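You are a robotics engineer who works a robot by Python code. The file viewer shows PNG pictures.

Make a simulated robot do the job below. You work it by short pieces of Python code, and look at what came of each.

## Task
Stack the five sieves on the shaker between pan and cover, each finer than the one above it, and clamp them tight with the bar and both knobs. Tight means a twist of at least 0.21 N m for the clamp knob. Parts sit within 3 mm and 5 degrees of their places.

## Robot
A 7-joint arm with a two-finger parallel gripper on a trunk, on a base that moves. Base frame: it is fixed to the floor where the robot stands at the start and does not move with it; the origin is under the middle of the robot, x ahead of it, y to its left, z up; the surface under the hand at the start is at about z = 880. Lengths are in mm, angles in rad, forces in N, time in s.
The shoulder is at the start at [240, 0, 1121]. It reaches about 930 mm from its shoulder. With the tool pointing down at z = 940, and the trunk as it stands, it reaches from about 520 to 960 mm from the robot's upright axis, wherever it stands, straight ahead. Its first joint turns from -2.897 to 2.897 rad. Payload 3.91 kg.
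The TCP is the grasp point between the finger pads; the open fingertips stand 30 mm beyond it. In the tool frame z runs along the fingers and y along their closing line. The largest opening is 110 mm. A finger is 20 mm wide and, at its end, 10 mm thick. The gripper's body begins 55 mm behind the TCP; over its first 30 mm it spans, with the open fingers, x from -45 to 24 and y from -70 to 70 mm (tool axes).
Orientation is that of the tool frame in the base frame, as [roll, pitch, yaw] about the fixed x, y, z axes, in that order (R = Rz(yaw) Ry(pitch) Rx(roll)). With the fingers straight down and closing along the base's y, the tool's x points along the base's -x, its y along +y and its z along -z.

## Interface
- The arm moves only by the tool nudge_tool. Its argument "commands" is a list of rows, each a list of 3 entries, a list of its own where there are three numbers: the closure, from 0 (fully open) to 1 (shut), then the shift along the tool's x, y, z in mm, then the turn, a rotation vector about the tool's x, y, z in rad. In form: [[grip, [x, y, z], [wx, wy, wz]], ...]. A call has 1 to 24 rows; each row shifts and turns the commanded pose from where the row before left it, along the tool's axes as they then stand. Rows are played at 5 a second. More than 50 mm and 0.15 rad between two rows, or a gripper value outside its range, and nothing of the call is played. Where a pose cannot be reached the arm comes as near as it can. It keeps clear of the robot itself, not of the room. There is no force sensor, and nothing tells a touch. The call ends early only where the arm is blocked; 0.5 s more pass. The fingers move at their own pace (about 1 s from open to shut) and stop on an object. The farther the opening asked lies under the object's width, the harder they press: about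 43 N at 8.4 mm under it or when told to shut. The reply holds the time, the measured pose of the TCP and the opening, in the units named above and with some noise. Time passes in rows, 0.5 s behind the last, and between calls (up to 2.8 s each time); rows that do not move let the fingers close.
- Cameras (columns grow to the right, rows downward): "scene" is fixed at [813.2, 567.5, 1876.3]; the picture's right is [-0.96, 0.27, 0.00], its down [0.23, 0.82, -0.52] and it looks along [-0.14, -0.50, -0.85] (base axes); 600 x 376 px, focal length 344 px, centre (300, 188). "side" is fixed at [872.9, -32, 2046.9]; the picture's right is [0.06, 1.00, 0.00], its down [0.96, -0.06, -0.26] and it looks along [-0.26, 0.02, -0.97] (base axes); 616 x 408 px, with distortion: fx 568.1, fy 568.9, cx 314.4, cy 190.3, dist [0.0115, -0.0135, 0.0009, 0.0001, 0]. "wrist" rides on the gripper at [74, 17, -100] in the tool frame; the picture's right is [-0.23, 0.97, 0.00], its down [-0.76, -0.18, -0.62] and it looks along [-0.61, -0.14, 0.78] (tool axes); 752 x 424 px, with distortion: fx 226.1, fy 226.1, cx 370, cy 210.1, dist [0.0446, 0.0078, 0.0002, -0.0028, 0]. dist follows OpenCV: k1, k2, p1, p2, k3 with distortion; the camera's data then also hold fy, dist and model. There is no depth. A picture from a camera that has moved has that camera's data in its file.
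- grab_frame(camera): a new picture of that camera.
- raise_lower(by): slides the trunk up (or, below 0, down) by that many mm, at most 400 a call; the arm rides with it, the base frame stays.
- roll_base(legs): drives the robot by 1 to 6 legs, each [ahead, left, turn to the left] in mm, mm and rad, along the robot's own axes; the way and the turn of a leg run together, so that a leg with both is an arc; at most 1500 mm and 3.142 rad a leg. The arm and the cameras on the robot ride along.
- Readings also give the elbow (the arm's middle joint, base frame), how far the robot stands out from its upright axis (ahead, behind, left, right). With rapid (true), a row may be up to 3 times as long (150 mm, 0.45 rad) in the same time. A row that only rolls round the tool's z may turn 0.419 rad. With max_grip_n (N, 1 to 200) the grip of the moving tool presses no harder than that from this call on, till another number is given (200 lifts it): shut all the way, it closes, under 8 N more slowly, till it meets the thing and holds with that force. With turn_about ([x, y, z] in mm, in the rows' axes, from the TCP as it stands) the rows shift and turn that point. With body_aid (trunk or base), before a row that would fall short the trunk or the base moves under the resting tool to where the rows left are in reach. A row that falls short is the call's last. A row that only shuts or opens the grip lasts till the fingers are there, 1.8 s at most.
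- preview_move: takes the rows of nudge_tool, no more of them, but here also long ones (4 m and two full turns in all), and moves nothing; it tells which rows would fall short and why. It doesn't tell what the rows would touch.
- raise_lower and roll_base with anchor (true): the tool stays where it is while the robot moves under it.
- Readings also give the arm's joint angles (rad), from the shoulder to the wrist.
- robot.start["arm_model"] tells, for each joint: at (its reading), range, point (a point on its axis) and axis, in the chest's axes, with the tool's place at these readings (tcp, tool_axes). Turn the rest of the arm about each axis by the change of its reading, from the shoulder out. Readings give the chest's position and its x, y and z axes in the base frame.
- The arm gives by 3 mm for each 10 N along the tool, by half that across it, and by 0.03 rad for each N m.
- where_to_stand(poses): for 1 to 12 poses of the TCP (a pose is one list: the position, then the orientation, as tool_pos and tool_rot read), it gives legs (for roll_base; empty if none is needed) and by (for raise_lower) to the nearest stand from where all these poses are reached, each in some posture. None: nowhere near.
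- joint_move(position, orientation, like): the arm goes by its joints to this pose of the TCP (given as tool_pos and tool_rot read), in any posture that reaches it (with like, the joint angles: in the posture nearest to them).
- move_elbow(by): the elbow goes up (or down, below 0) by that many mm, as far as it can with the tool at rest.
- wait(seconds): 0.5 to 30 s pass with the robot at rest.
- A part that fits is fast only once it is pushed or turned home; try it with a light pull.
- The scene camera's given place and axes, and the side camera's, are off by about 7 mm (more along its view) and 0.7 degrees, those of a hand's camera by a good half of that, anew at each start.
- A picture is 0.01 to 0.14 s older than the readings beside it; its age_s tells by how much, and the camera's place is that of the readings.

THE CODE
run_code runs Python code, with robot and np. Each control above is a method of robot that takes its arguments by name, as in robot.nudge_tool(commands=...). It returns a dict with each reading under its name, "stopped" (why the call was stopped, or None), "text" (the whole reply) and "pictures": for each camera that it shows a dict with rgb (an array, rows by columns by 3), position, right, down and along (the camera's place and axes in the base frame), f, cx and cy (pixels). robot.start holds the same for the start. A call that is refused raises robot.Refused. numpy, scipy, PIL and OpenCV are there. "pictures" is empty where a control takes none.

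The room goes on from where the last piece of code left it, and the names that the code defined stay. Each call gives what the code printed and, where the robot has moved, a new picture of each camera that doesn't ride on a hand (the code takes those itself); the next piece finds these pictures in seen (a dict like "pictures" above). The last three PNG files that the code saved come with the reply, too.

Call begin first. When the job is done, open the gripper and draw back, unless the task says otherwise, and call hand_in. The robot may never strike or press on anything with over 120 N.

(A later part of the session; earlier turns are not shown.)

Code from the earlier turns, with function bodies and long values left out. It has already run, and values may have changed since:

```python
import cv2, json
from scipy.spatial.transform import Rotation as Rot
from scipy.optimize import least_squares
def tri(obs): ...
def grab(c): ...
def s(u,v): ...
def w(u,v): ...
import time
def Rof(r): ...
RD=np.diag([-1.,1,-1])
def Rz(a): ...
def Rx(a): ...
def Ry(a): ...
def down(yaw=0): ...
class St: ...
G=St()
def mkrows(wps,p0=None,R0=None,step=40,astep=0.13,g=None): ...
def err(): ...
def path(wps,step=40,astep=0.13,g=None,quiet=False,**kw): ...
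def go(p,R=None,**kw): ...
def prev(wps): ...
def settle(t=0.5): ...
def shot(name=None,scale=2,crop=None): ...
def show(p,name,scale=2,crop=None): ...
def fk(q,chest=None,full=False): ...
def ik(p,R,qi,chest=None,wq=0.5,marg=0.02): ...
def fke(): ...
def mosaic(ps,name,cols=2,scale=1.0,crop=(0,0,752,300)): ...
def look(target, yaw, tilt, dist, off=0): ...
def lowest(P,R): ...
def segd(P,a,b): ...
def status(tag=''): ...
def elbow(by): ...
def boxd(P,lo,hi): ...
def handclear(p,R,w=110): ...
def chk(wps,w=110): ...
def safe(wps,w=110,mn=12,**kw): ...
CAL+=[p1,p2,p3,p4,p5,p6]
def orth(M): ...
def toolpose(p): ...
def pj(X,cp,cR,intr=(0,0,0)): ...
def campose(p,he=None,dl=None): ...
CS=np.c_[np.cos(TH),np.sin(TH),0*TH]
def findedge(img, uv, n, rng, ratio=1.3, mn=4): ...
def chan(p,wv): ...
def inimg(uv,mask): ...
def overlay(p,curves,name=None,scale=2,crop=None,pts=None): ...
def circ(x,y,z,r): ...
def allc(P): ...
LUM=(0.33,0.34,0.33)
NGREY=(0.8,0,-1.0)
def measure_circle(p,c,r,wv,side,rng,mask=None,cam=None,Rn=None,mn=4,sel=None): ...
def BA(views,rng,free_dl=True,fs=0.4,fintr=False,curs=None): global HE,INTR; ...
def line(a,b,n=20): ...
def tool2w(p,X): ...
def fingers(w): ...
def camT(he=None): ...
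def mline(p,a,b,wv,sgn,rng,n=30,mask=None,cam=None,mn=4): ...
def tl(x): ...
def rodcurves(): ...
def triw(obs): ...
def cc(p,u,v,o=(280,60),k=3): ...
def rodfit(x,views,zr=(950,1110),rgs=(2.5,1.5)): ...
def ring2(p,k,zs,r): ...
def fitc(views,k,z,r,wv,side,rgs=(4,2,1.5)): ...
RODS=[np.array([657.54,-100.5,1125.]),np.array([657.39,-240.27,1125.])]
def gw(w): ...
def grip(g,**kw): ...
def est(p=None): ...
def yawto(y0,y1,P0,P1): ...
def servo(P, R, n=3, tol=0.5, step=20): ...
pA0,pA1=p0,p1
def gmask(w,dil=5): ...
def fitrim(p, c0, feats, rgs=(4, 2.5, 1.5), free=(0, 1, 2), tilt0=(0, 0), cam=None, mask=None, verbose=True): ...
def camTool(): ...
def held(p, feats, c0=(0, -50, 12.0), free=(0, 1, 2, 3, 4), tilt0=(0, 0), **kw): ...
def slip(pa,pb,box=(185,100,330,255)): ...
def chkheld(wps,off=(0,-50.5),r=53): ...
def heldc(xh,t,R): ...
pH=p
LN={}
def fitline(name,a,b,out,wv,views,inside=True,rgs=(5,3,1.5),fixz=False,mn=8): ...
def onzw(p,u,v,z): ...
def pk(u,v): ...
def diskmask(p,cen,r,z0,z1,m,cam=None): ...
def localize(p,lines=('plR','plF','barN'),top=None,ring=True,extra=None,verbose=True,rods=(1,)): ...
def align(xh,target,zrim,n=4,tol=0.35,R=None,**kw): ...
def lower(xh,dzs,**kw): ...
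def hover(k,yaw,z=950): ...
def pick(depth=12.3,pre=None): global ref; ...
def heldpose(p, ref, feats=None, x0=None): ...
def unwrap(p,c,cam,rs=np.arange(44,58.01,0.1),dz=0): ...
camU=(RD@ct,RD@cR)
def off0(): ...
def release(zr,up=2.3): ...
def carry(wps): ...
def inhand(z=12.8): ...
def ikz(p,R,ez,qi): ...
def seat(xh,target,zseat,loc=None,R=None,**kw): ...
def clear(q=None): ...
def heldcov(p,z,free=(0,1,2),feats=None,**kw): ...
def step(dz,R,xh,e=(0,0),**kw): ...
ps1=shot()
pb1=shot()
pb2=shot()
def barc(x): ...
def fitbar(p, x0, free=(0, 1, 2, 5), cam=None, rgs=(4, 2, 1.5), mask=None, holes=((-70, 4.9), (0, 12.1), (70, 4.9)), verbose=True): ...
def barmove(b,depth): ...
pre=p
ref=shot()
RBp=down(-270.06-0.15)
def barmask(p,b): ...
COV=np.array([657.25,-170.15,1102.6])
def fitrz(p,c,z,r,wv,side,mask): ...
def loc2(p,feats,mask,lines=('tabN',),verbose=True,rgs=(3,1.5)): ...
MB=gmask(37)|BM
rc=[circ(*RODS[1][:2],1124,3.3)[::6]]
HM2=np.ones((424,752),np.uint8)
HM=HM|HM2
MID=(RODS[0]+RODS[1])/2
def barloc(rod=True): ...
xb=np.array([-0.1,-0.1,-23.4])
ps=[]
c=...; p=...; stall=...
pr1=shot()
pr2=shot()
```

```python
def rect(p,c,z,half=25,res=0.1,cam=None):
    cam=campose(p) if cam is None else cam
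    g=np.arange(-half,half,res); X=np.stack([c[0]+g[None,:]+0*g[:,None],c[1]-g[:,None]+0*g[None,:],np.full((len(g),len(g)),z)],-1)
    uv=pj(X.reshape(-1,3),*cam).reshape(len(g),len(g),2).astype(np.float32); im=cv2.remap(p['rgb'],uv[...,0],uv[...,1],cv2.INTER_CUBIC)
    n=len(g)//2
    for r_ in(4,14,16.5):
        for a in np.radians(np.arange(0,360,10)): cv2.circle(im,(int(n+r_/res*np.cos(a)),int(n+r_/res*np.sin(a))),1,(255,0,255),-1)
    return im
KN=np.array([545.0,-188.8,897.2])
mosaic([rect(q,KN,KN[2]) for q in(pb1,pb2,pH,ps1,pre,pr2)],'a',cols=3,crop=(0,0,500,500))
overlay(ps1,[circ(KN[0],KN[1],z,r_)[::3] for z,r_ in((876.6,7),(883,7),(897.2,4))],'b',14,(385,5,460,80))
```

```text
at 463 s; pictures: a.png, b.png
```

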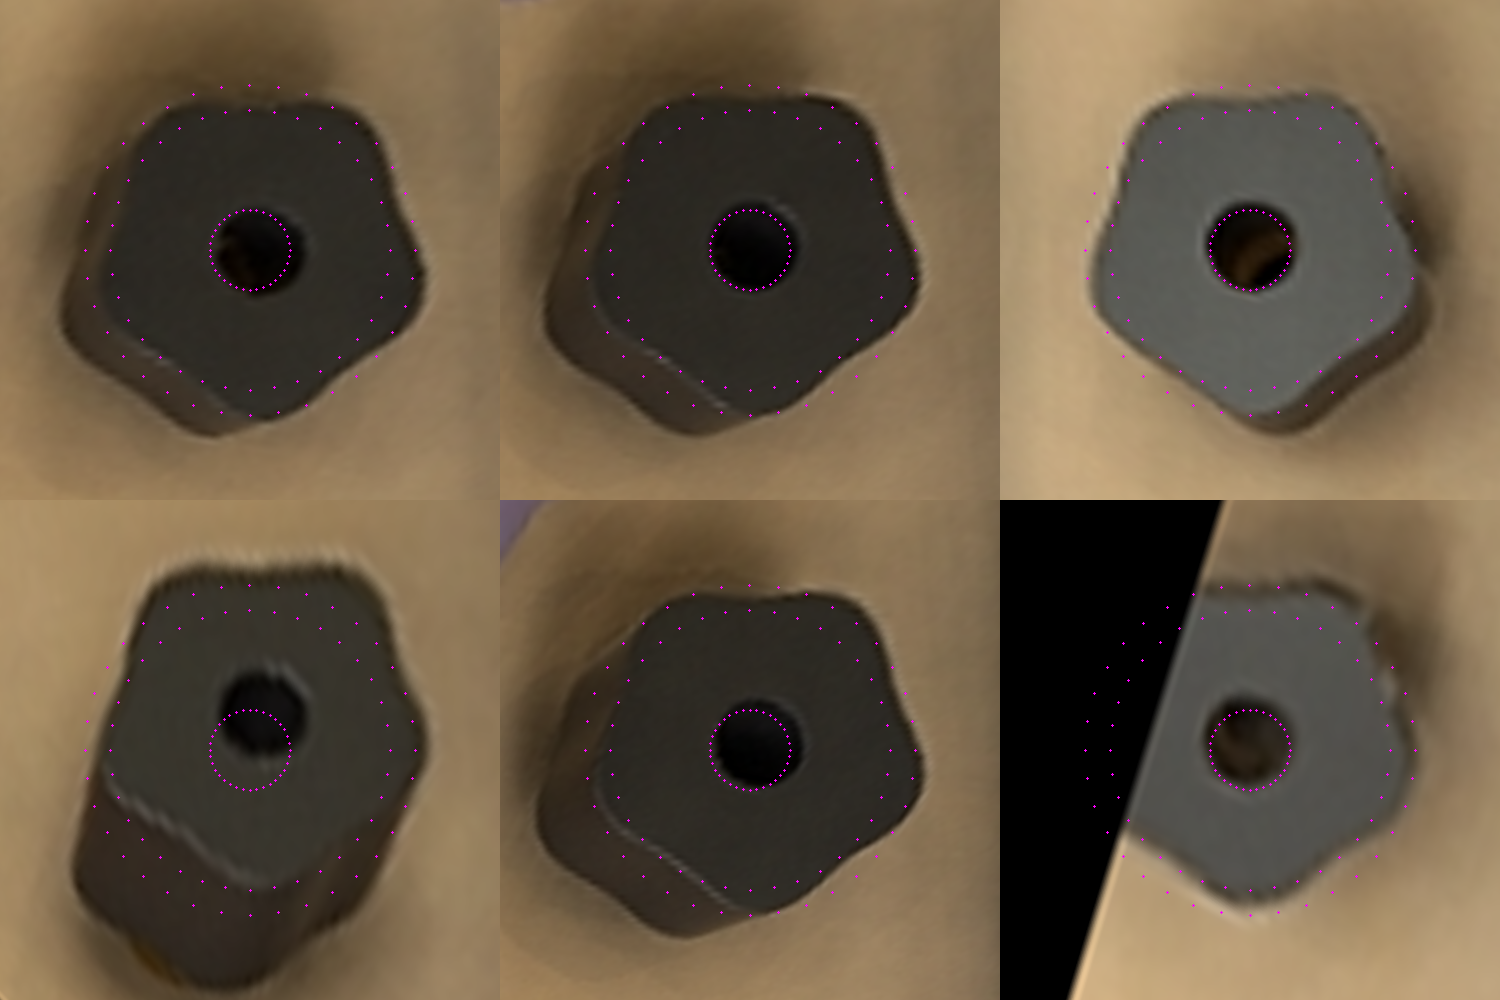

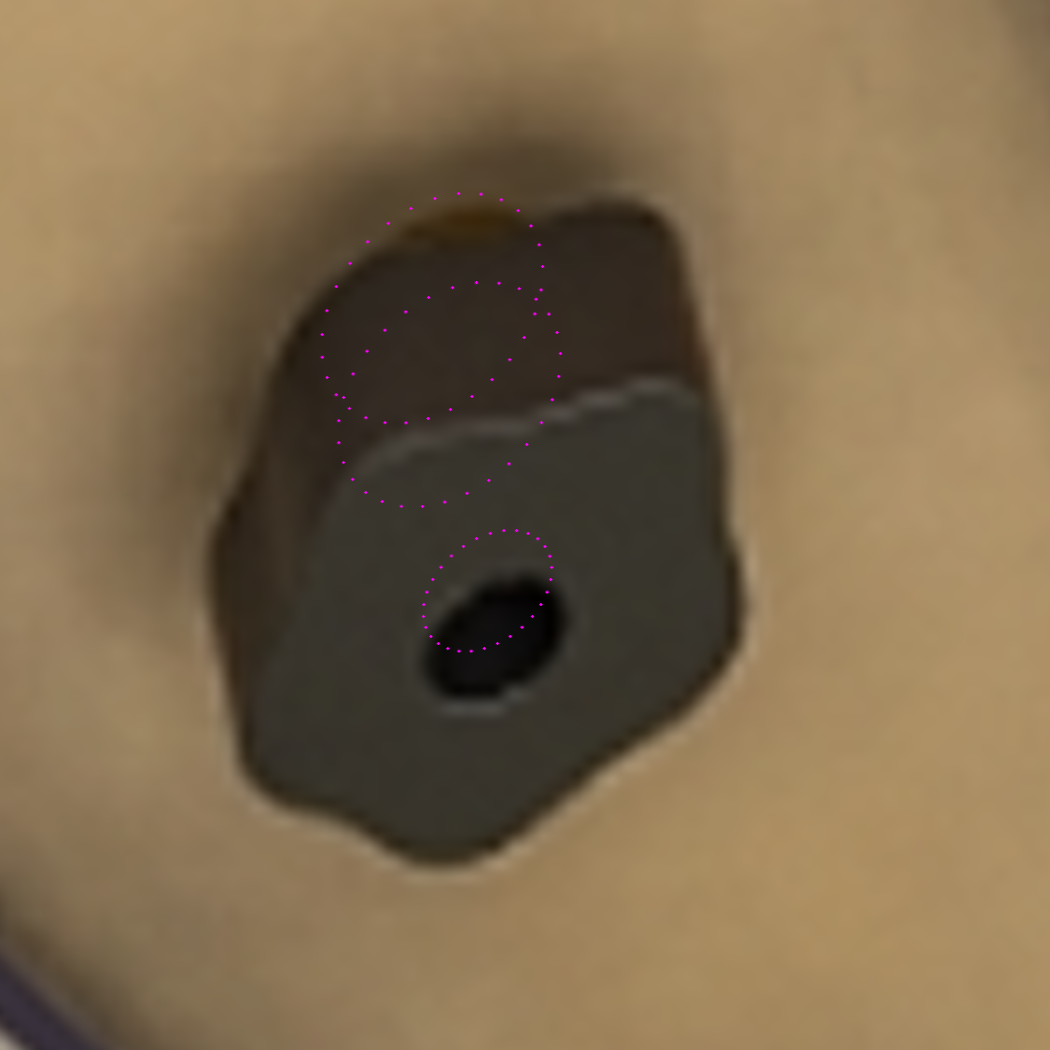

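```python
KS=dict(r0=15.3,a=1.15,b=0.1,h=16,rh=4.35)
TK=np.radians(np.arange(0,360,5.))
def kpts(x,ks,dz=0):
    r=ks['r0']+ks['a']*np.cos(5*TK)+ks['b']*np.cos(10*TK); th=TK+np.radians(x[3])
    L=np.c_[r*np.cos(th),r*np.sin(th),np.full(len(r),dz)]
    if len(x)>4: L=L@Rot.from_rotvec(np.radians([x[4],x[5],0])).as_matrix().T
    return L+x[:3]
def hpts(x,ks):
    L=ks['rh']*CS[::3]
    if len(x)>4: L=L@Rot.from_rotvec(np.radians([x[4],x[5],0])).as_matrix().T
    return L+x[:3]
def kmeas(p,x,ks,cam,mask,rg):
    out=[]
    for kind in('top','bot','hole'):
        X=hpts(x,ks) if kind=='hole' else kpts(x,ks,0 if kind=='top' else -ks['h'])
        T=np.roll(X,-1,0)-np.roll(X,1,0); T/=np.linalg.norm(T,axis=1)[:,None]; U=np.c_[T[:,1],-T[:,0],0*T[:,0]]
        d=X-cam[0]; d/=np.linalg.norm(d,axis=1)[:,None]; s_=(d*U).sum(1)
        ok={'top':s_>0.05,'bot':s_<-0.15,'hole':s_>-9}[kind]
        uv=pj(X,*cam); ok&=inimg(uv,mask); t=pj(X+.3*T,*cam)-uv; n=np.c_[-t[:,1],t[:,0]]; n/=np.linalg.norm(n,axis=1)[:,None]; n*=np.sign((n*(pj(X+.3*U,*cam)-uv)).sum(1))[:,None]
        idx=np.where(ok)[0]
        if len(idx)<2: continue
        e,g,_=findedge(chan(p,(0.6,0.4,0) if kind!='hole' else (0,0.3,0.7)),uv[idx],n[idx],rg,mn=3 if kind=='hole' else 8); idx=idx[g]
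        if len(idx)>1: out.append((kind,idx,uv[idx]+e[g,None]*n[idx],n[idx]))
    return out
def kres(x,ks,cam,Ms):
    return [((pj((hpts(x,ks) if k=='hole' else kpts(x,ks,0 if k=='top' else -ks['h']))[i],*cam)-uv)*n).sum(1) for k,i,uv,n in Ms]
vs=[pb1,pb2,pH,ps1,pre,pA1,CAL[13],CAL[10]]; vs=vs[:5]+[CAL[13]]
x=np.array([545,-188.8,900.3,-90.]); keys=list(KS); z=np.r_[x,[KS[k] for k in keys],np.zeros(3*len(vs))]
def camv(q,d): c_=campose(q); return (c_[0]+d,c_[1])
for rg in(3,2,1.5):
    ks=dict(zip(keys,z[4:9])); MM=[kmeas(q,z[:4],ks,camv(q,z[9+3*j:12+3*j]),gmask(q['r']['gripper_width']),rg) for j,q in enumerate(vs)]
    def f(z):
        ks=dict(zip(keys,z[4:9])); r=np.concatenate([np.concatenate(kres(z[:4],ks,camv(q,z[9+3*j:12+3*j]),M_)) for j,(q,M_) in enumerate(zip(vs,MM))])
        return np.r_[np.sign(r)*np.sqrt(np.log1p((r/0.4)**2))*0.7,z[9:]/0.5]
    z=least_squares(f,z+1e-3).x
print(z[:9],z[9:]); KS=dict(zip(keys,z[4:9])); KN=z[:4].copy()
def fitknob(p,x0,cam=None,free=(0,1,2,3),rgs=(3,2,1.5),verbose=True,mask=None):
    cam=camU if cam is None else cam; mask=gmask(p['r']['gripper_width'],3) if mask is None else mask; x=np.array(x0,float); free=list(free)
    for rg in rgs:
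        Ms=kmeas(p,x,KS,cam,mask,rg)
        def f(y):
            xx=x.copy();xx[free]=y; return np.concatenate(kres(xx,KS,cam,Ms))
        s_=least_squares(f,x[free],loss='cauchy',f_scale=max(.3,rg/5)); x[free]=s_.x
    p['pts']=np.vstack([m[2] for m in Ms])
    if verbose: print('knob',x,'med',np.median(abs(s_.fun)).round(2),[(m[0],len(m[1])) for m in Ms])
    return x
for q in vs: fitknob(q,KN,campose(q))
th=np.radians(np.arange(0,72,4)); P_=kpts([0,0,0,0],KS)[:,:2]
print([round(float(np.ptp(P_@[np.cos(a),np.sin(a)])),2) for a in th]); print((P_[:,0].max(),P_[:,0].min()))
```

```text
[ 545.28 -188.53  898.73  -89.02   15.67    1.13    0.     12.56    4.34] [-0.21  0.68  0.25  0.64  0.27  0.09 -0.24  0.22 -0.1  -0.23 -0.94 -0.73  0.14 -0.07  0.48 -0.1  -0.16  0.02]
knob [ 545.64 -189.15  898.16  -88.88] med 0.06 [('top', 41), ('bot', 26), ('hole', 30)]
knob [ 544.52 -188.86  898.86  -88.93] med 0.05 [('top', 42), ('bot', 25), ('hole', 30)]
knob [ 545.66 -188.93  899.51  -88.93] med 0.07 [('top', 33), ('bot', 15), ('hole', 30)]
knob [ 545.71 -186.98  898.89  -89.07] med 0.07 [('top', 36), ('bot', 24), ('hole', 30)]
knob [ 545.22 -188.42  898.12  -88.87] med 0.06 [('top', 42), ('bot', 23), ('hole', 30)]
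knob [ 545.62 -187.86  899.14  -89.35] med 0.1 [('top', 33), ('bot', 16), ('hole', 30)]
[31.71, 32.01, 32.28, 32.47, 32.54, 32.54, 32.47, 32.26, 32.04, 31.7, 31.99, 32.3, 32.45, 32.54, 32.56, 32.44, 32.27, 32.04]
(np.float64(16.80185198219276), np.float64(-14.906105794782581))
at 463 s; pictures: none, as the robot has not moved
```

```python
RKn=down(1.0); Pk=np.array([545.3,-189.5,0])
safe([([545,-189.5,1165],down(-5))],w=50,g=gw(50)); 
safe([(Pk+[0,0,1080],RKn)],w=50,step=25); safe([(Pk+[0,0,1000],RKn)],w=50,step=20); servo(Pk+[0,0,1000],RKn,n=2)
sA=grab('side'); 
safe([(Pk+[0,0,965],RKn)],w=50,step=10); settle(); p=shot(); k=fitknob(p,[0,1,-66,-90]); sB=grab('side'); sC=grab('scene')
mosaic([sA,sB],'a',crop=(160,110,300,270),scale=6); show(sC,'b',8,(260,50,380,180))
```

```text
t 464.1 pos [548.7, -185.1, 1165.1] err [3.7 4.4 0.1] aerr [ 0.02 -0.   -0.02] w 50.2 q [1.66, 1.84, -1.11, 2.11, -1.09, 1.81, -2.49] elb [239, -346, 1269] clr [281, 273, 275] 
 t 465.3 pos [548.8, -186.3, 1080.5] err [3.5 3.2 0.5] aerr [-0.03  0.29 -0.05] w 50.2 q [1.68, 1.72, -1.27, 2.22, -1.26, 1.72, -2.57] elb [233, -356, 1226] clr [213, 201, 194] 
 t 466.4 pos [547.5, -186.4, 999.9] err [ 2.2  3.1 -0.1] aerr [-0.03  0.29 -0.05] w 50.2 q [1.69, 1.63, -1.45, 2.28, -1.45, 1.63, -2.56] elb [234, -360, 1183] clr [160, 146, 120] 
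  servo e [-1.71 -3.69 -0.51] a [ 0.1  -0.29  0.01]
  servo e [ 0.43  1.68 -0.98] a [ 0.2   0.17 -0.03]
 t 469.8 pos [544.6, -189.0, 963.5] err [-0.7  0.5 -1.5] aerr [0.03 0.06 0.01] w 50.2 q [1.71, 1.58, -1.54, 2.3, -1.54, 1.58, -2.57] elb [225, -362, 1162] clr [151, 132, 92] 
knob [  1.79   0.7  -65.16 -89.75] med 0.05 [('top', 32), ('bot', 17), ('hole', 30)]
at 470 s; pictures: scene, side, a.png, b.png
```

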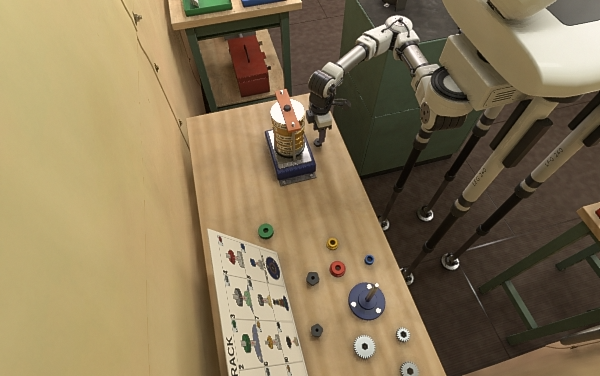

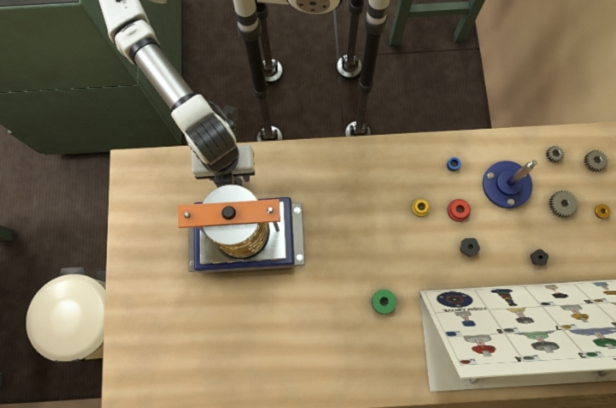

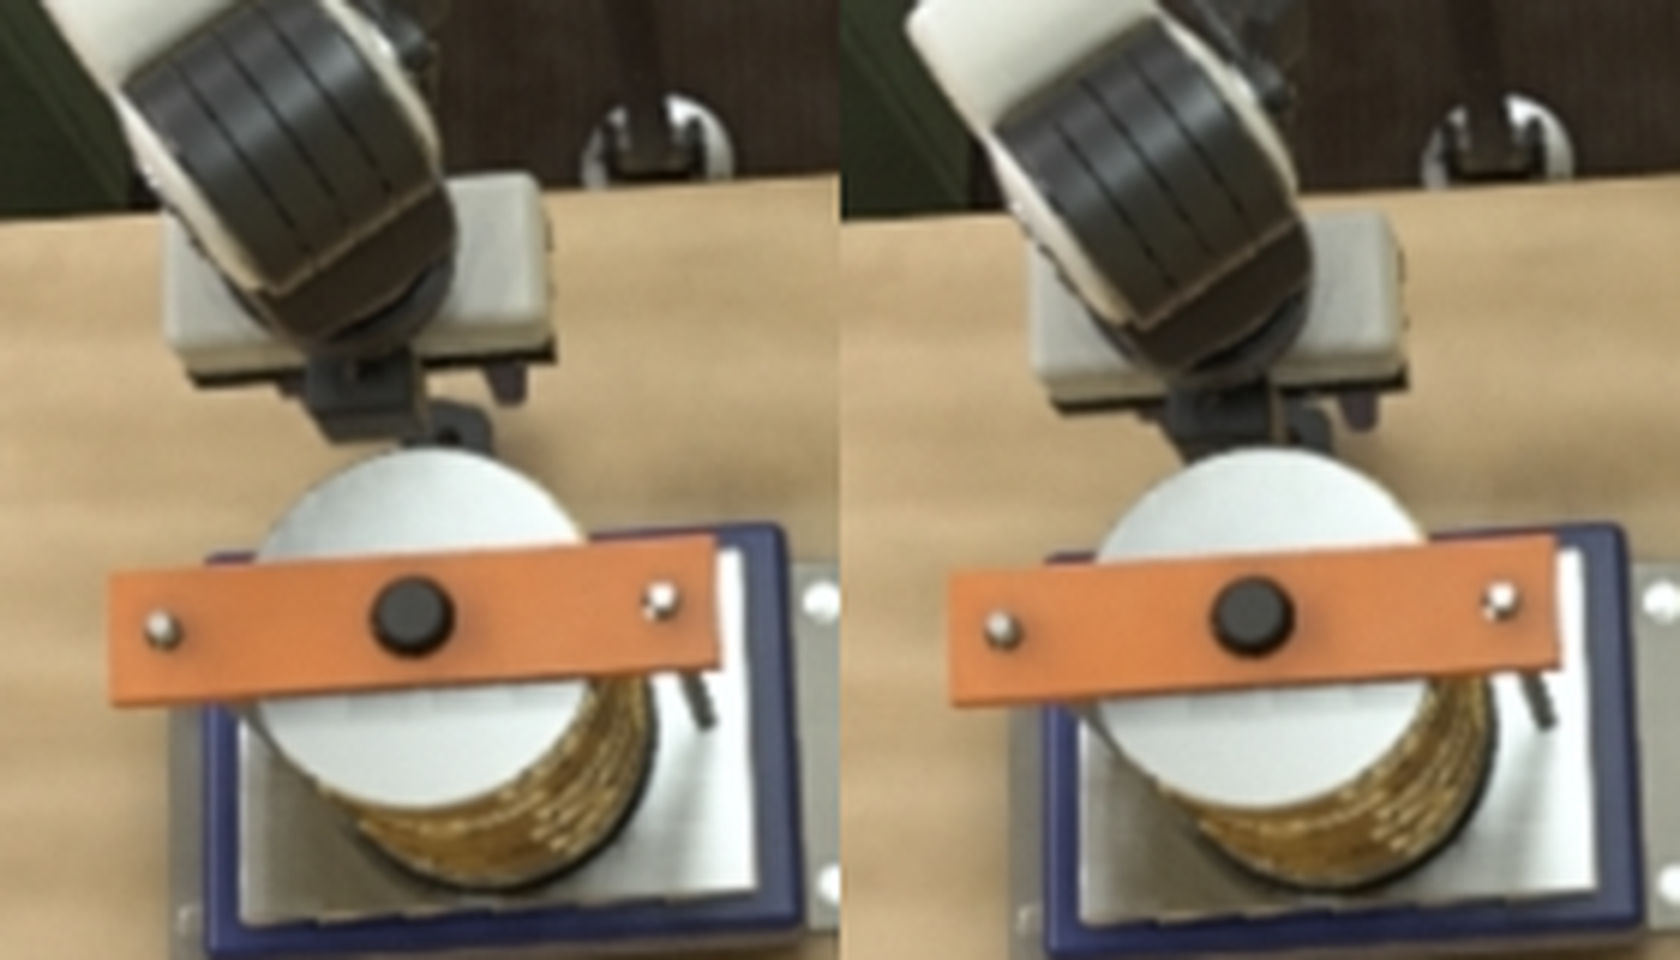

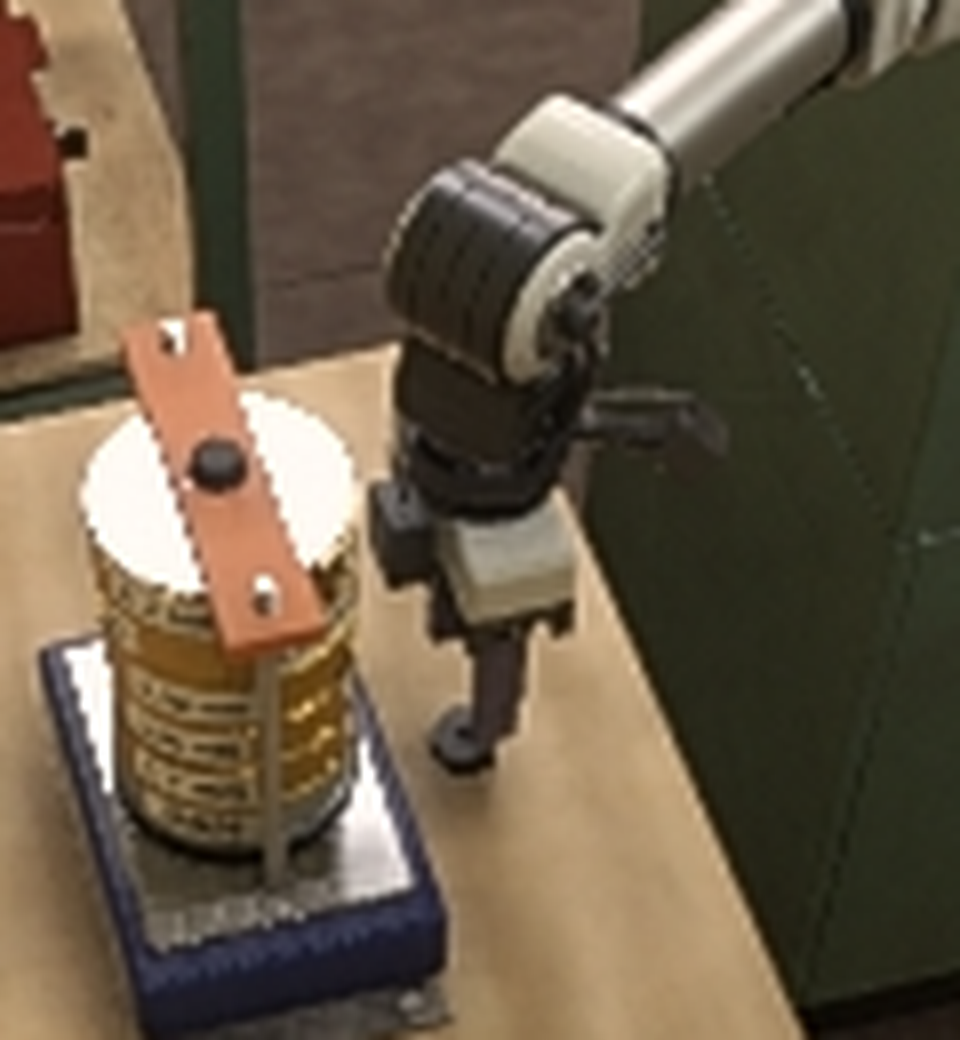

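```python
def kpick(k,depth=15.0,off=0.95,th=-90):
    global ref
    for i in range(4):
        e=RD@k[:3]-[0,off,depth]
        if i>0 and np.linalg.norm(e)<0.7: break
        assert np.linalg.norm(e[:2])<5 and abs(k[3]-th)<6
        go(G.p+G.R@e*(1 if i==0 else 0.8),Rz(k[3]-th)@G.R,step=10); settle(); p=shot(); k=fitknob(p,[0,off,-depth,th],rgs=(5,3,1.5))
    pre=p
    grip(1.0); settle(1.0); ref=shot(); k=fitknob(ref,[0,off,-depth,th])
    for dz in(4,8,15):
        go(G.p+[0,0,dz],step=5); p=shot(); k=fitknob(p,k)
    fitknob(p,np.r_[k,0,0],free=range(6))
    mosaic([overlay(q,[],scale=6,crop=(305,130,435,250),pts=q['pts']) for q in(pre,p)],'a',crop=(0,0,780,720))
    return k
k1=kpick(k)
```

```text
t 471.9 pos [547.9, -189.5, 915.2] err [0.8  0.22 0.36] aerr [ 0.03  0.06 -0.24] w 50.2 q [1.7, 1.53, -1.67, 2.29, -1.66, 1.52, -2.57] elb [229, -361, 1142] clr [143, 122, 63] 
knob [ -0.39   1.28 -15.97 -89.58] med 0.08 [('top', 33), ('bot', 18), ('hole', 30)]
 t 472.8 pos [546.5, -190.9, 914.1] err [-0.28 -1.44  0.04] aerr [ 0.03  0.   -0.15] w 50.2 q [1.7, 1.53, -1.67, 2.29, -1.67, 1.52, -2.58] elb [229, -360, 1136] clr [143, 122, 63] 
knob [ -0.36   1.28 -15.03 -90.07] med 0.06 [('top', 33), ('bot', 18), ('hole', 29)]
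grip t 474.1 pos [546.5, -190.8, 914.1] err [-0.28 -1.34  0.04] aerr [ 0.03  0.   -0.15] w 31.5 q [1.7, 1.53, -1.67, 2.29, -1.67, 1.52, -2.58] elb [229, -360, 1136] clr [143, 122, 63] 
knob [ -0.38   0.2  -14.91 -89.93] med 0.08 [('top', 23), ('bot', 17), ('hole', 30)]
 t 475.6 pos [547.9, -187.9, 918.2] err [1.12 1.56 0.14] aerr [ 0.03  0.   -0.15] w 31.5 q [1.7, 1.54, -1.66, 2.28, -1.66, 1.52, -2.57] elb [230, -363, 1143] clr [141, 121, 62] 
knob [ -0.4    0.2  -14.9  -89.86] med 0.08 [('top', 22), ('bot', 17), ('hole', 30)]
 t 476.5 pos [547.9, -189.6, 924.9] err [ 1.12 -0.14 -1.16] aerr [ 0.04 -0.11 -0.15] w 31.5 q [1.7, 1.55, -1.64, 2.29, -1.64, 1.53, -2.58] elb [226, -360, 1144] clr [142, 121, 66] 
knob [ -0.33   0.19 -15.02 -90.14] med 0.09 [('top', 23), ('bot', 17), ('hole', 30)]
 t 477.5 pos [547.6, -188.5, 940.0] err [ 0.82  0.96 -1.06] aerr [ 0.03  0.   -0.15] w 31.5 q [1.7, 1.57, -1.61, 2.29, -1.6, 1.55, -2.57] elb [229, -360, 1156] clr [143, 123, 74] 
knob [ -0.35   0.18 -14.95 -89.78] med 0.15 [('top', 14), ('bot', 17), ('hole', 28)]
knob [ -0.25   0.11 -14.89 -89.96   0.7    1.38] med 0.11 [('top', 15), ('bot', 17), ('hole', 30)]
at 478 s; pictures: scene, side, a.png
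```

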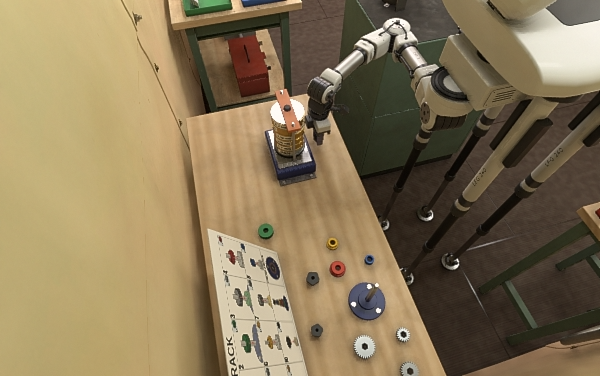

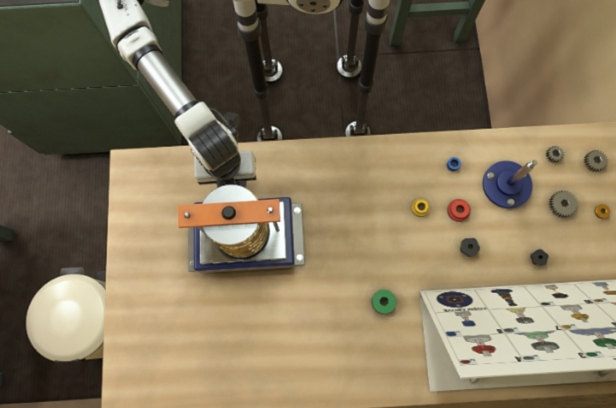

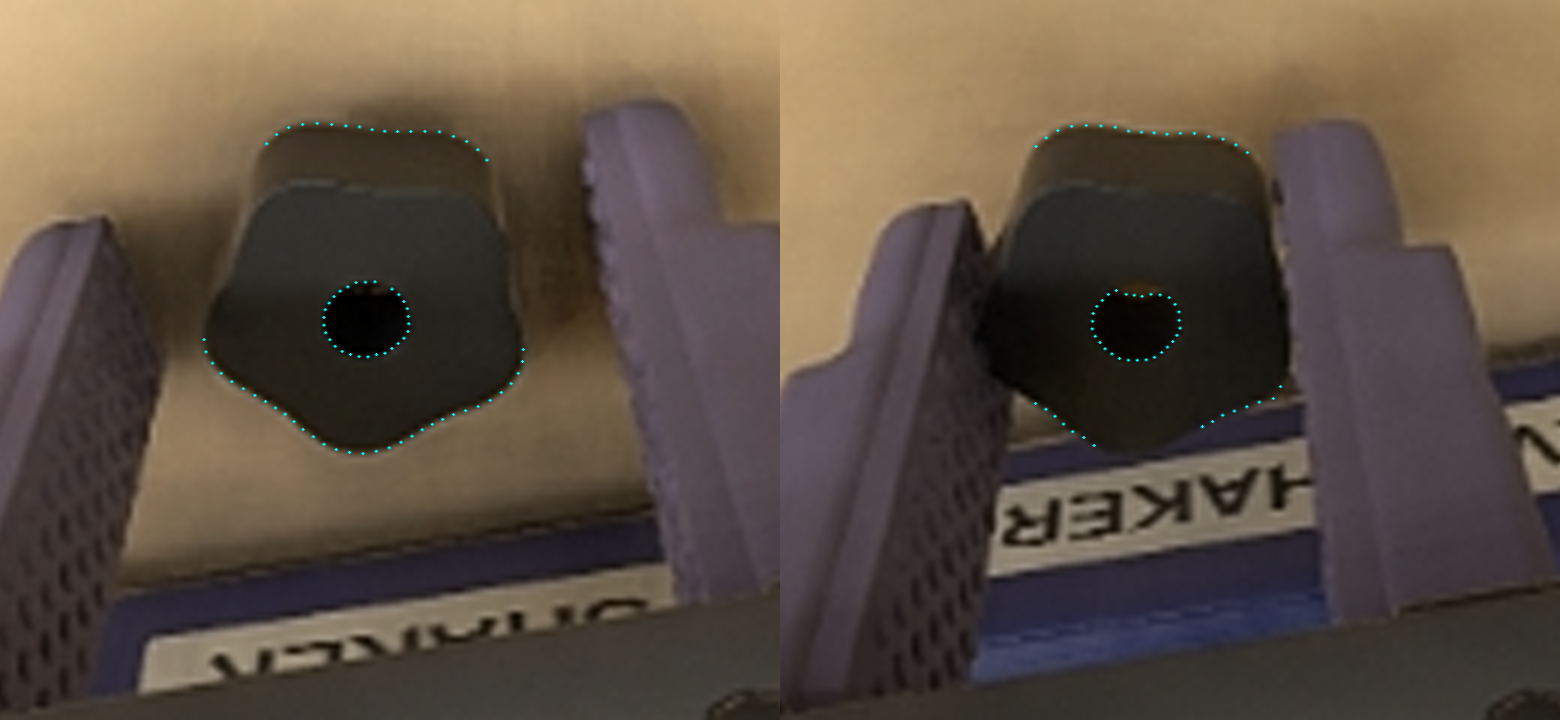

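```python
xk=np.array([-0.35,0.2,-14.9])
R0=down(0)
safe([([538,-190,1000],R0),([540,-200,1100],R0)],w=32,step=18); elbow(80)
safe([([560,-220,1180],R0),([657.4,-240.3,1180],R0)],w=32,step=18); settle(); p=shot(); fitknob(p,np.r_[xk,-90])
def heldmask(xk,w):
    m=gmask(w); X=np.vstack([xk+[0,0,dz]+18.5*CS for dz in(0,-13)]+[xk+[0,0,-22]+8*CS])
    cv2.fillConvexPoly(m,cv2.convexHull(np.round(pj(X,*camU)).astype(np.int32)),1); return m
campose(p)
overlay(p,[circ(*r_[:2],1124,3.3)[::8] for r_ in RODS]+[line([639.1,-256,1113.1],[639.1,-84,1113.1]),line([675.8,-256,1113.1],[675.8,-84,1113.1]),circ(*COV,51.6)],'a',3,(200,0,700,290))
```

```text
t 480.0 pos [540.2, -200.8, 1100.3] err [ 0.2 -0.8  0.3] aerr [ 0.09 -0.06  0.15] w 31.5 q [1.72, 1.74, -1.23, 2.2, -1.22, 1.74, -2.61] elb [220, -353, 1232] clr [237, 218, 215] 
elbow t 481.0 pos [539.9, -200.7, 1100.1] err [-0.1 -0.7  0.1] aerr [ 0.09 -0.06  0.15] w 31.5 q [1.79, 1.96, -1.32, 2.2, -1.12, 1.53, -2.69] elb [201, -326, 1304] clr [236, 218, 215] 
 t 483.7 pos [659.3, -242.8, 1178.0] err [ 1.9 -2.5 -2. ] aerr [ 0.03 -0.   -0.26] w 31.5 q [1.44, 1.94, -1.31, 1.68, -1.16, 1.77, -2.81] elb [316, -327, 1297] clr [293, 251, 272] 
knob [ -0.31   0.19 -15.04 -90.04] med 0.08 [('top', 23), ('bot', 16), ('hole', 30)]
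at 484 s; pictures: scene, side, a.png
```

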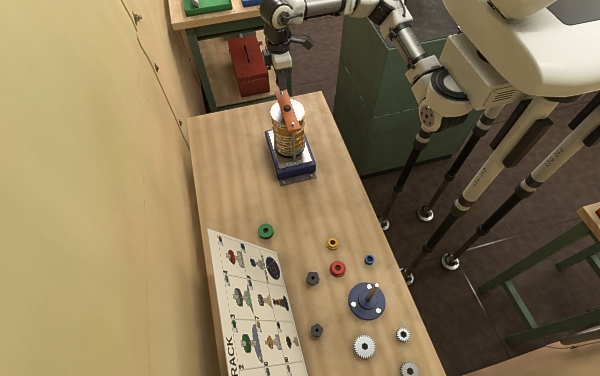

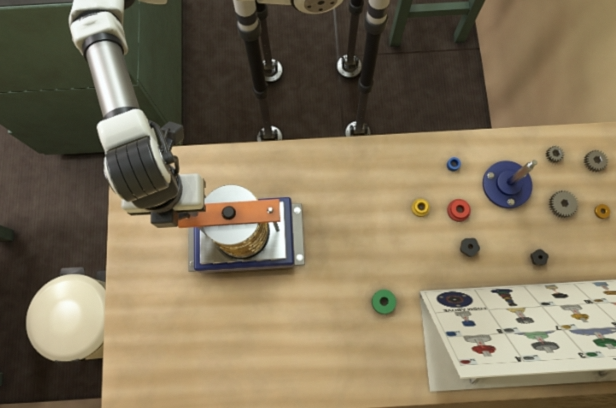

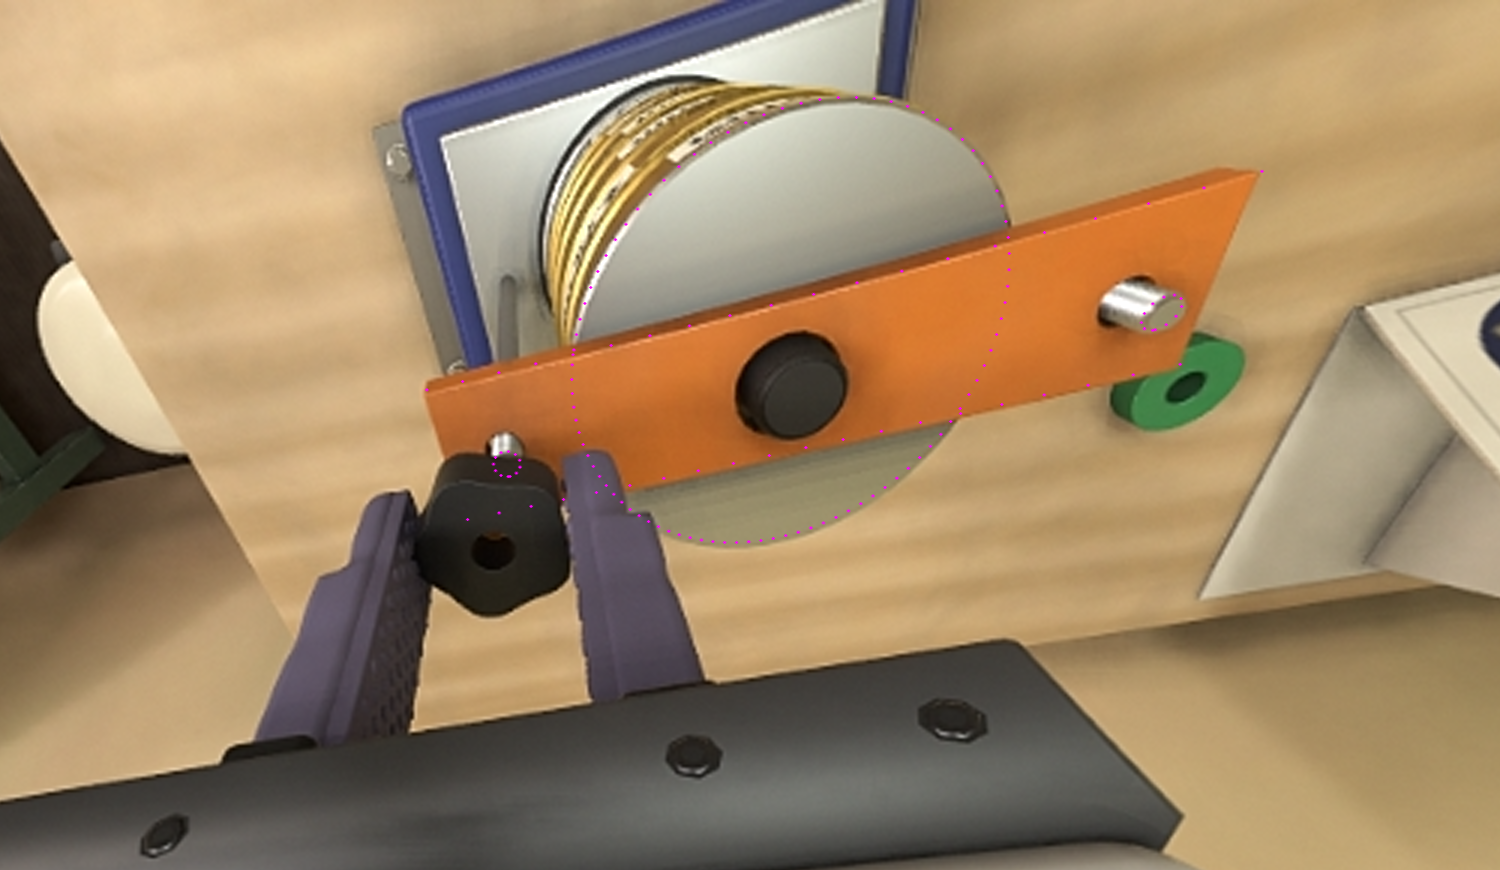

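```python
pr3=p
TP=dict(bx=657.5,by=-170.5,byaw=0.,bw=18.3,bl=85.7,bz=1113.1,bt=10.3,cx=657.2,cy=-170.2,cz=1102.5,cr=51.6,kz=1122.3,kr=9.9,rz=1123.6)
def polym(m,X,cam):
    d=(X-cam[0])@cam[1]; X=X[d[:,2]/np.linalg.norm(d,axis=1)>0.3]
    if len(X)>2: cv2.fillConvexPoly(m,cv2.convexHull(np.round(pj(X,*cam)).astype(np.int32)),1)
def topgeo(T,cp):
    # name -> (points, tangents, outward normals, channel, occluders)
    F={}; Rb=Rz(T['byaw']); c=np.array([T['bx'],T['by'],T['bz']]); NO=(-1,0.6,0.4)
    for nm,out,al,d,L,n in(('bF',[1,0,0],[0,1,0],T['bw'],82,50),('bN',[-1,0,0],[0,1,0],T['bw'],82,50),('bL',[0,1,0],[1,0,0],T['bl'],15,14),('bR',[0,-1,0],[1,0,0],T['bl'],15,14)):
        o=Rb@out; a=Rb@al; X=c+o*d+np.linspace(-L,L,n)[:,None]*a; s_=(cp-X[0])@o
        if s_>3: X=X-[0,0,T['bt']]
        F[nm]=(X,np.tile(a,(n,1)),np.tile(o,(n,1)),NO,'bar',np.full(n,abs(s_)>3))
    Tn=np.c_[-CS[:,1],CS[:,0],0*CS[:,0]]
    def cf(c,r,wv,occ,sub=1):
        X=np.array(c)+r*CS; d=X-cp; return (X[::sub],Tn[::sub],CS[::sub],wv,occ,(((d/np.linalg.norm(d,axis=1)[:,None])*CS).sum(1)>0.06)[::sub])
    F['cov']=cf([T['cx'],T['cy'],T['cz']],T['cr'],NGREY,'cov')
    F['ck']=cf([T['cx'],T['cy'],T['kz']],T['kr'],(1,0,0),'top',2)
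    for j,ro in enumerate(RODS):
        F['rt%d'%j]=cf([ro[0],ro[1],T['rz']],3.7,NGREY,'rod%d'%j,4)
        d=np.r_[ro[:2]-cp[:2],0]; dist=np.linalg.norm(d); d/=dist; t=np.array([-d[1],d[0],0])
        X=np.vstack([np.r_[ro[:2],0]+s_*3.95*t+np.outer(np.linspace(1116,1122,6),[0,0,1]) for s_ in(-1,1)])
        F['rs%d'%j]=(X,np.tile([0,0,1.],(12,1)),np.vstack([np.tile(s_*t,(6,1)) for s_ in(-1,1)]),NGREY,'rod%d'%j,np.full(12,dist>35))
    for k in('plR','plL','plF','plN','tabN'):
        a,b,out,wv=LN[k]; n=20; F[k]=(np.linspace(a,b,n),np.tile((b-a)/np.linalg.norm(b-a),(n,1)),np.tile(out,(n,1)),wv,'low',np.full(n,(cp-a)@out<-5))
    return F
KON=[False,False]
def topmeas(p,T,mask,rg,kon):
    cam=campose(p); F=topgeo(T,cam[0]); MK={}
    m=mask.copy(); MK['top']=m.copy()
    for j,ro in enumerate(RODS):
        MK['rod%d'%j]=np.ones_like(m) if kon[j] else m.copy()
    for j,ro in enumerate(RODS): polym(m,np.vstack([circ(ro[0],ro[1],z,19.5 if kon[j] else 6) for z in((1120,1148) if kon[j] else (1113,1125))]),cam)
    MK['top']=m.copy()
    polym(m,np.vstack([circ(T['cx'],T['cy'],z,12.5) for z in(1113,1124)]),cam); MK['bar']=m.copy()
    polym(m,np.array([[T['bx']+x,T['by']+y,z] for x in(-21,21) for y in np.linspace(-88.5,88.5,30) for z in(1102,1114)]),cam); MK['cov']=m.copy()
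    polym(m,np.vstack([circ(657.4,-170.3,z,56) for z in(936,1104)]),cam)
    for ro in RODS: polym(m,np.vstack([circ(ro[0],ro[1],z,6) for z in(936,1104)]),cam)
    MK['low']=m; out=[]
    for nm,(X,Tn,U,wv,occ,ok) in F.items():
        d=X-cam[0]; ok=ok&((d@cam[1][:,2])/np.linalg.norm(d,axis=1)>0.45); uv=pj(X,*cam); ok&=inimg(uv,MK[occ]); idx=np.where(ok)[0]
        if len(idx)<2: continue
        t=pj(X+.3*Tn,*cam)-uv; n=np.c_[-t[:,1],t[:,0]]; n/=np.linalg.norm(n,axis=1)[:,None]+1e-12; n*=np.sign((n*(pj(X+.3*U,*cam)-uv)).sum(1))[:,None]
        e,g,_=findedge(chan(p,wv),uv[idx],n[idx],rg,mn=5); idx=idx[g]
        if len(idx)>1: out.append((nm,idx,uv[idx]+e[g,None]*n[idx],n[idx]))
    return out
def topres(p,T,dl,Ms,cp0):
    cam=campose(p,dl=dl); F=topgeo(T,cp0); return [((pj(F[nm][0][i],*cam)-uv)*n).sum(1) for nm,i,uv,n in Ms]
SG=np.array([.7,.7,.6,.07,.07,.07]); rob=lambda r:np.sign(r)*np.sqrt(np.log1p((r/0.4)**2))*0.7
def topBA(vs,masks,kons):
    keys=list(TP); T0=np.array([TP[k] for k in keys]); nk=len(keys)
    for q in vs: q['dl']=np.zeros(6)
    for rg in(3,2,1.5):
        MM=[topmeas(q,TP,m,rg,ko) for q,m,ko in zip(vs,masks,kons)]; cps=[campose(q)[0] for q in vs]
        def f(z):
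            T=dict(zip(keys,z)); dl=z[nk:].reshape(-1,6)
            return np.r_[rob(np.concatenate([np.concatenate(topres(q,T,d,M_,c_)) for q,d,M_,c_ in zip(vs,dl,MM,cps)])),(dl/SG).ravel(),(z[:nk]-T0)/1.0]
        z=least_squares(f,np.r_[[TP[k] for k in keys],np.concatenate([q['dl'] for q in vs])]+1e-3,x_scale=np.r_[np.ones(nk),np.tile(SG,len(vs))],max_nfev=25).x
        TP.update(zip(keys,z[:nk]))
        for q,d in zip(vs,z[nk:].reshape(-1,6)): q['dl']=d
    for q,M_,c_ in zip(vs,MM,cps): print(q['dl'],[(m[0],len(r),round(float(np.median(r)),2)) for m,r in zip(M_,topres(q,TP,q['dl'],M_,c_))]); q['pts']=np.vstack([m[2] for m in M_])
    print({k:round(float(v),2) for k,v in TP.items()})
KM=heldmask(xk,31.5)
def toploc(p,mask,kon=None,verbose=False):
    kon=KON if kon is None else kon; p['dl']=np.zeros(6)
    for rg in(3,1.5):
        Ms=topmeas(p,TP,mask,rg,kon); cp=campose(p)[0]; F=topgeo(TP,cp); X=np.vstack([F[nm][0][i] for nm,i,uv,n in Ms]); UV=np.vstack([m[2] for m in Ms]); N=np.vstack([m[3] for m in Ms])
        p['dl']=least_squares(lambda d:np.r_[rob(((pj(X,*campose(p,dl=d))-UV)*N).sum(1)),d/SG],p['dl']+1e-3,x_scale=SG).x
    p['pts']=UV
    if verbose: print(p['dl'],[(m[0],len(r),round(float(np.median(r)),2)) for m,r in zip(Ms,topres(p,TP,p['dl'],Ms,cp))])
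    t,R=p['T']; x=p['dl']; return t+x[:3],Rot.from_rotvec(np.radians(x[3:])).as_matrix()@R
t0=time.time(); topBA([pr1,pr2,pr3],[gmask(60),gmask(60),KM],[KON]*3); print(time.time()-t0)
overlay(pr3,[],'a',3,(200,0,700,290),pts=pr3['pts'])
```

```text
[-0.27  0.25  0.17 -0.    0.05  0.01] [('bF', 50, 0.01), ('bL', 9, -0.03), ('cov', 35, 0.04), ('ck', 22, -0.04), ('rt0', 11, 0.1), ('rs0', 12, 0.07), ('rt1', 8, 0.08), ('plN', 7, 0.39), ('tabN', 12, -0.01)]
[ 0.14 -0.26  0.17 -0.02  0.02 -0.01] [('bF', 25, 0.03), ('bN', 50, 0.03), ('bL', 14, 0.05), ('bR', 6, 0.11), ('cov', 25, -0.27), ('ck', 22, 0.08), ('rt0', 11, 0.11), ('rs0', 11, -0.13), ('plR', 8, -0.0), ('plL', 12, -0.06)]
[-0.01  0.27 -1.02 -0.01 -0.01 -0.01] [('bF', 34, -0.05), ('bN', 50, -0.02), ('bL', 10, -0.01), ('bR', 6, -0.07), ('cov', 32, 0.07), ('ck', 22, -0.0), ('rt0', 12, -0.04), ('rs0', 12, 0.1), ('plR', 15, -0.08), ('plL', 3, -0.08)]
{'bx': 657.69, 'by': -171.04, 'byaw': 0.29, 'bw': 18.6, 'bl': 85.53, 'bz': 1113.81, 'bt': 10.02, 'cx': 657.46, 'cy': -170.36, 'cz': 1103.42, 'cr': 51.42, 'kz': 1122.52, 'kr': 10.21, 'rz': 1123.45}
5.7198100090026855
at 484 s; pictures: a.png
```

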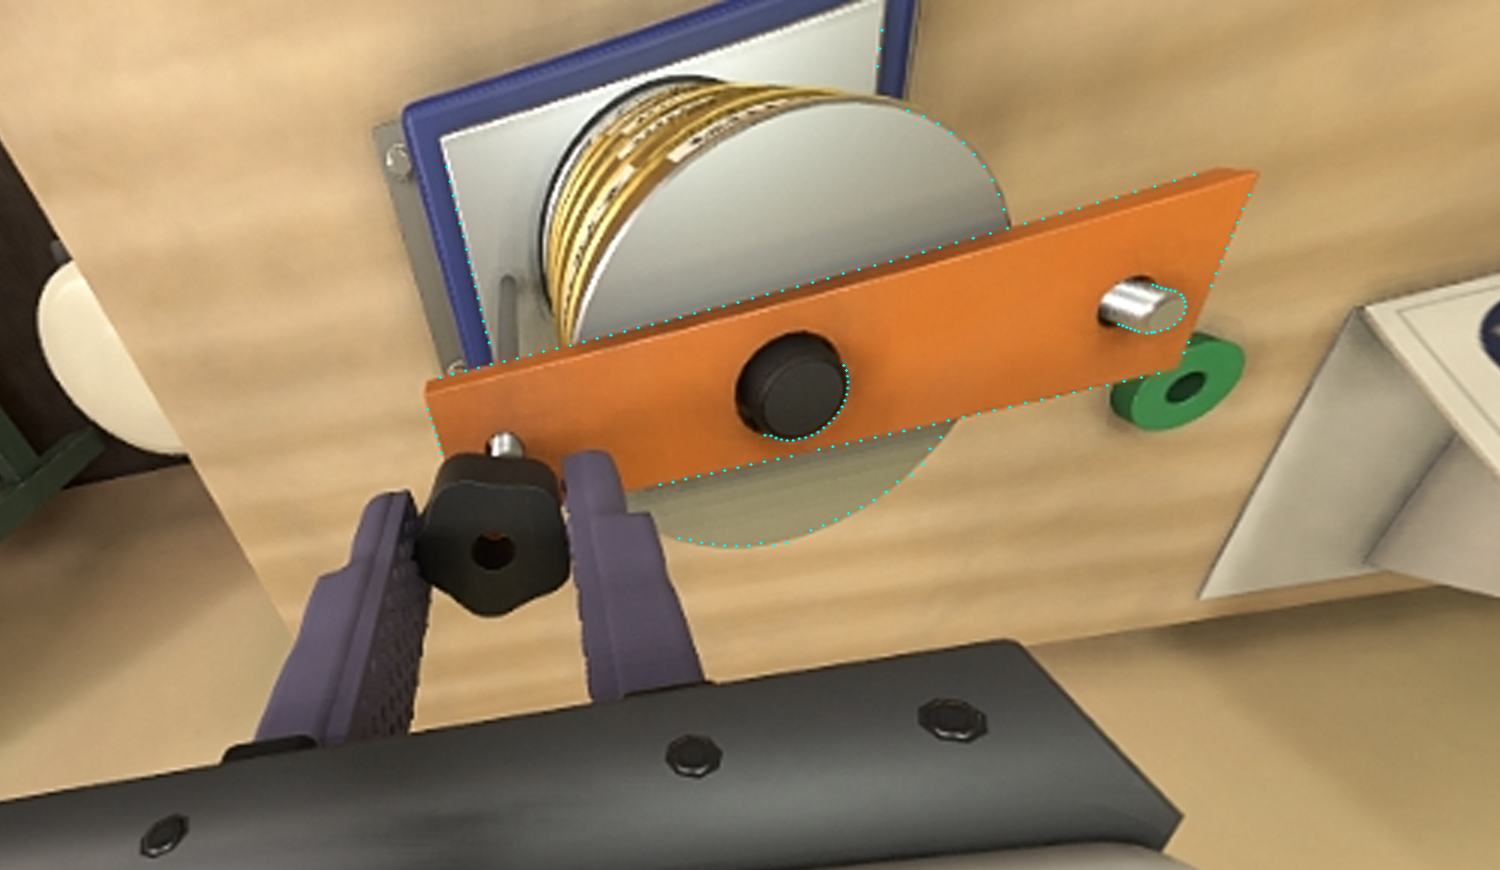

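```python
def kloc(j,mask=None,tag='',wait=True):
    if wait: settle()
    p=shot(); t,Rm=toploc(p,KM if mask is None else mask); c=heldc(xk,t,Rm); a=np.degrees(Rot.from_matrix(Rm@G.R.T).as_rotvec())
    tl=np.degrees(np.cross([0,0,1],-Rm[:,2]))[:2]
    print(tag,' cmd z',G.p[2].round(1),'tcp z',t[2].round(2),'hub z',(c[2]-22.1).round(2),'e',RODS[j][:2]-c[:2],'tilt',tl,'yaw lag',a[2].round(2),'q7',G.r['joint angles'][6],'w',G.r['gripper_width']); p['t']=t;p['Rm']=Rm; return p,c
def kalign(j,zh=1126.5):
    p,c=kloc(j)
    for i in range(8):
        e=np.r_[RODS[j][:2],zh+22.1]-c
        if np.linalg.norm(e[:2])<0.3 and abs(e[2])<0.9: break
        go(G.p+e*(0.9 if i==0 else 0.7),quiet=True,step=5); p,c=kloc(j)
    return p,c
def klower(j,c,dzs,lim=1.8):
    stall=0
    for dz in dzs:
        e=np.r_[RODS[j][:2]-c[:2],0]; e=e*0.6 if np.linalg.norm(e)>0.3 else 0*e
        z0=c[2]; go(G.p+e+[0,0,-dz],quiet=True,step=2); p,c=kloc(j)
        stall=stall+dz-(z0-c[2]) if z0-c[2]<0.5*dz else 0
        if stall>lim: break
    return p,c
p,c=kalign(1)
p,c=klower(1,c,[1.5,1,1,1,1,1,1,1,1,1,1,1,1,1])
fitknob(p,np.r_[xk,-90]); overlay(p,[],'a',5,(260,80,520,260),pts=p['pts'])
```

```text
cmd z 1180.0 tcp z 1177.62 hub z 1140.62 e [0.38 2.26] tilt [ 0.09 -0.06] yaw lag -0.27 q7 -2.81 w 31.5
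  cmd z 1167.3 tcp z 1166.29 hub z 1129.29 e [ 1.25 -0.82] tilt [ 0.09 -0.07] yaw lag -0.29 q7 -2.794 w 31.5
  cmd z 1165.3 tcp z 1165.23 hub z 1128.23 e [0.5  0.42] tilt [ 0.08 -0.08] yaw lag -0.26 q7 -2.798 w 31.5
  cmd z 1164.1 tcp z 1164.11 hub z 1127.11 e [ 0.24 -0.57] tilt [ 0.09 -0.04] yaw lag -0.28 q7 -2.794 w 31.5
  cmd z 1163.7 tcp z 1163.03 hub z 1126.03 e [-0.73 -0.31] tilt [ 0.08 -0.06] yaw lag -0.29 q7 -2.794 w 31.5
  cmd z 1164.0 tcp z 1163.0 hub z 1126.0 e [0.55 0.38] tilt [ 0.08 -0.08] yaw lag -0.28 q7 -2.796 w 31.5
  cmd z 1164.4 tcp z 1163.0 hub z 1126.0 e [0.53 0.37] tilt [ 0.07 -0.09] yaw lag -0.28 q7 -2.796 w 31.5
  cmd z 1164.7 tcp z 1163.96 hub z 1126.96 e [-0.86 -0.27] tilt [ 0.08 -0.06] yaw lag -0.26 q7 -2.796 w 31.5
  cmd z 1164.4 tcp z 1163.93 hub z 1126.93 e [-0.87 -0.25] tilt [ 0.09 -0.06] yaw lag -0.26 q7 -2.796 w 31.5
  cmd z 1162.9 tcp z 1161.81 hub z 1124.81 e [0.47 0.48] tilt [ 0.1  -0.13] yaw lag -0.28 q7 -2.796 w 31.5
  cmd z 1161.9 tcp z 1160.27 hub z 1123.27 e [-0.63  0.69] tilt [ 0.07 -0.06] yaw lag -0.28 q7 -2.796 w 31.5
  cmd z 1160.9 tcp z 1160.16 hub z 1123.16 e [0.37 0.43] tilt [ 0.1  -0.06] yaw lag -0.27 q7 -2.794 w 31.5
  cmd z 1159.9 tcp z 1159.03 hub z 1122.02 e [ 0.57 -0.79] tilt [ 0.06 -0.19] yaw lag -0.26 q7 -2.789 w 31.5
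  cmd z 1158.9 tcp z 1158.86 hub z 1121.86 e [ 0.45 -0.69] tilt [ 0.07 -0.17] yaw lag -0.25 q7 -2.791 w 31.5
  cmd z 1157.9 tcp z 1157.28 hub z 1120.28 e [-0.4  -0.42] tilt [ 0.08 -0.08] yaw lag -0.29 q7 -2.791 w 31.5
  cmd z 1156.9 tcp z 1156.11 hub z 1119.11 e [-0.43 -0.38] tilt [ 0.09 -0.05] yaw lag -0.3 q7 -2.791 w 31.5
  cmd z 1155.9 tcp z 1154.3 hub z 1117.3 e [-0.31 -0.33] tilt [ 0.08 -0.01] yaw lag -0.28 q7 -2.791 w 31.5
  cmd z 1154.9 tcp z 1154.3 hub z 1117.3 e [-0.27 -0.32] tilt [ 0.08 -0.08] yaw lag -0.28 q7 -2.791 w 31.5
  cmd z 1153.9 tcp z 1154.29 hub z 1117.29 e [-0.27 -0.31] tilt [ 0.08 -0.08] yaw lag -0.28 q7 -2.791 w 31.5
knob [ -0.27   0.2  -15.18 -90.02] med 0.08 [('top', 23), ('bot', 17), ('hole', 29)]
at 502 s; pictures: scene, side, a.png
```

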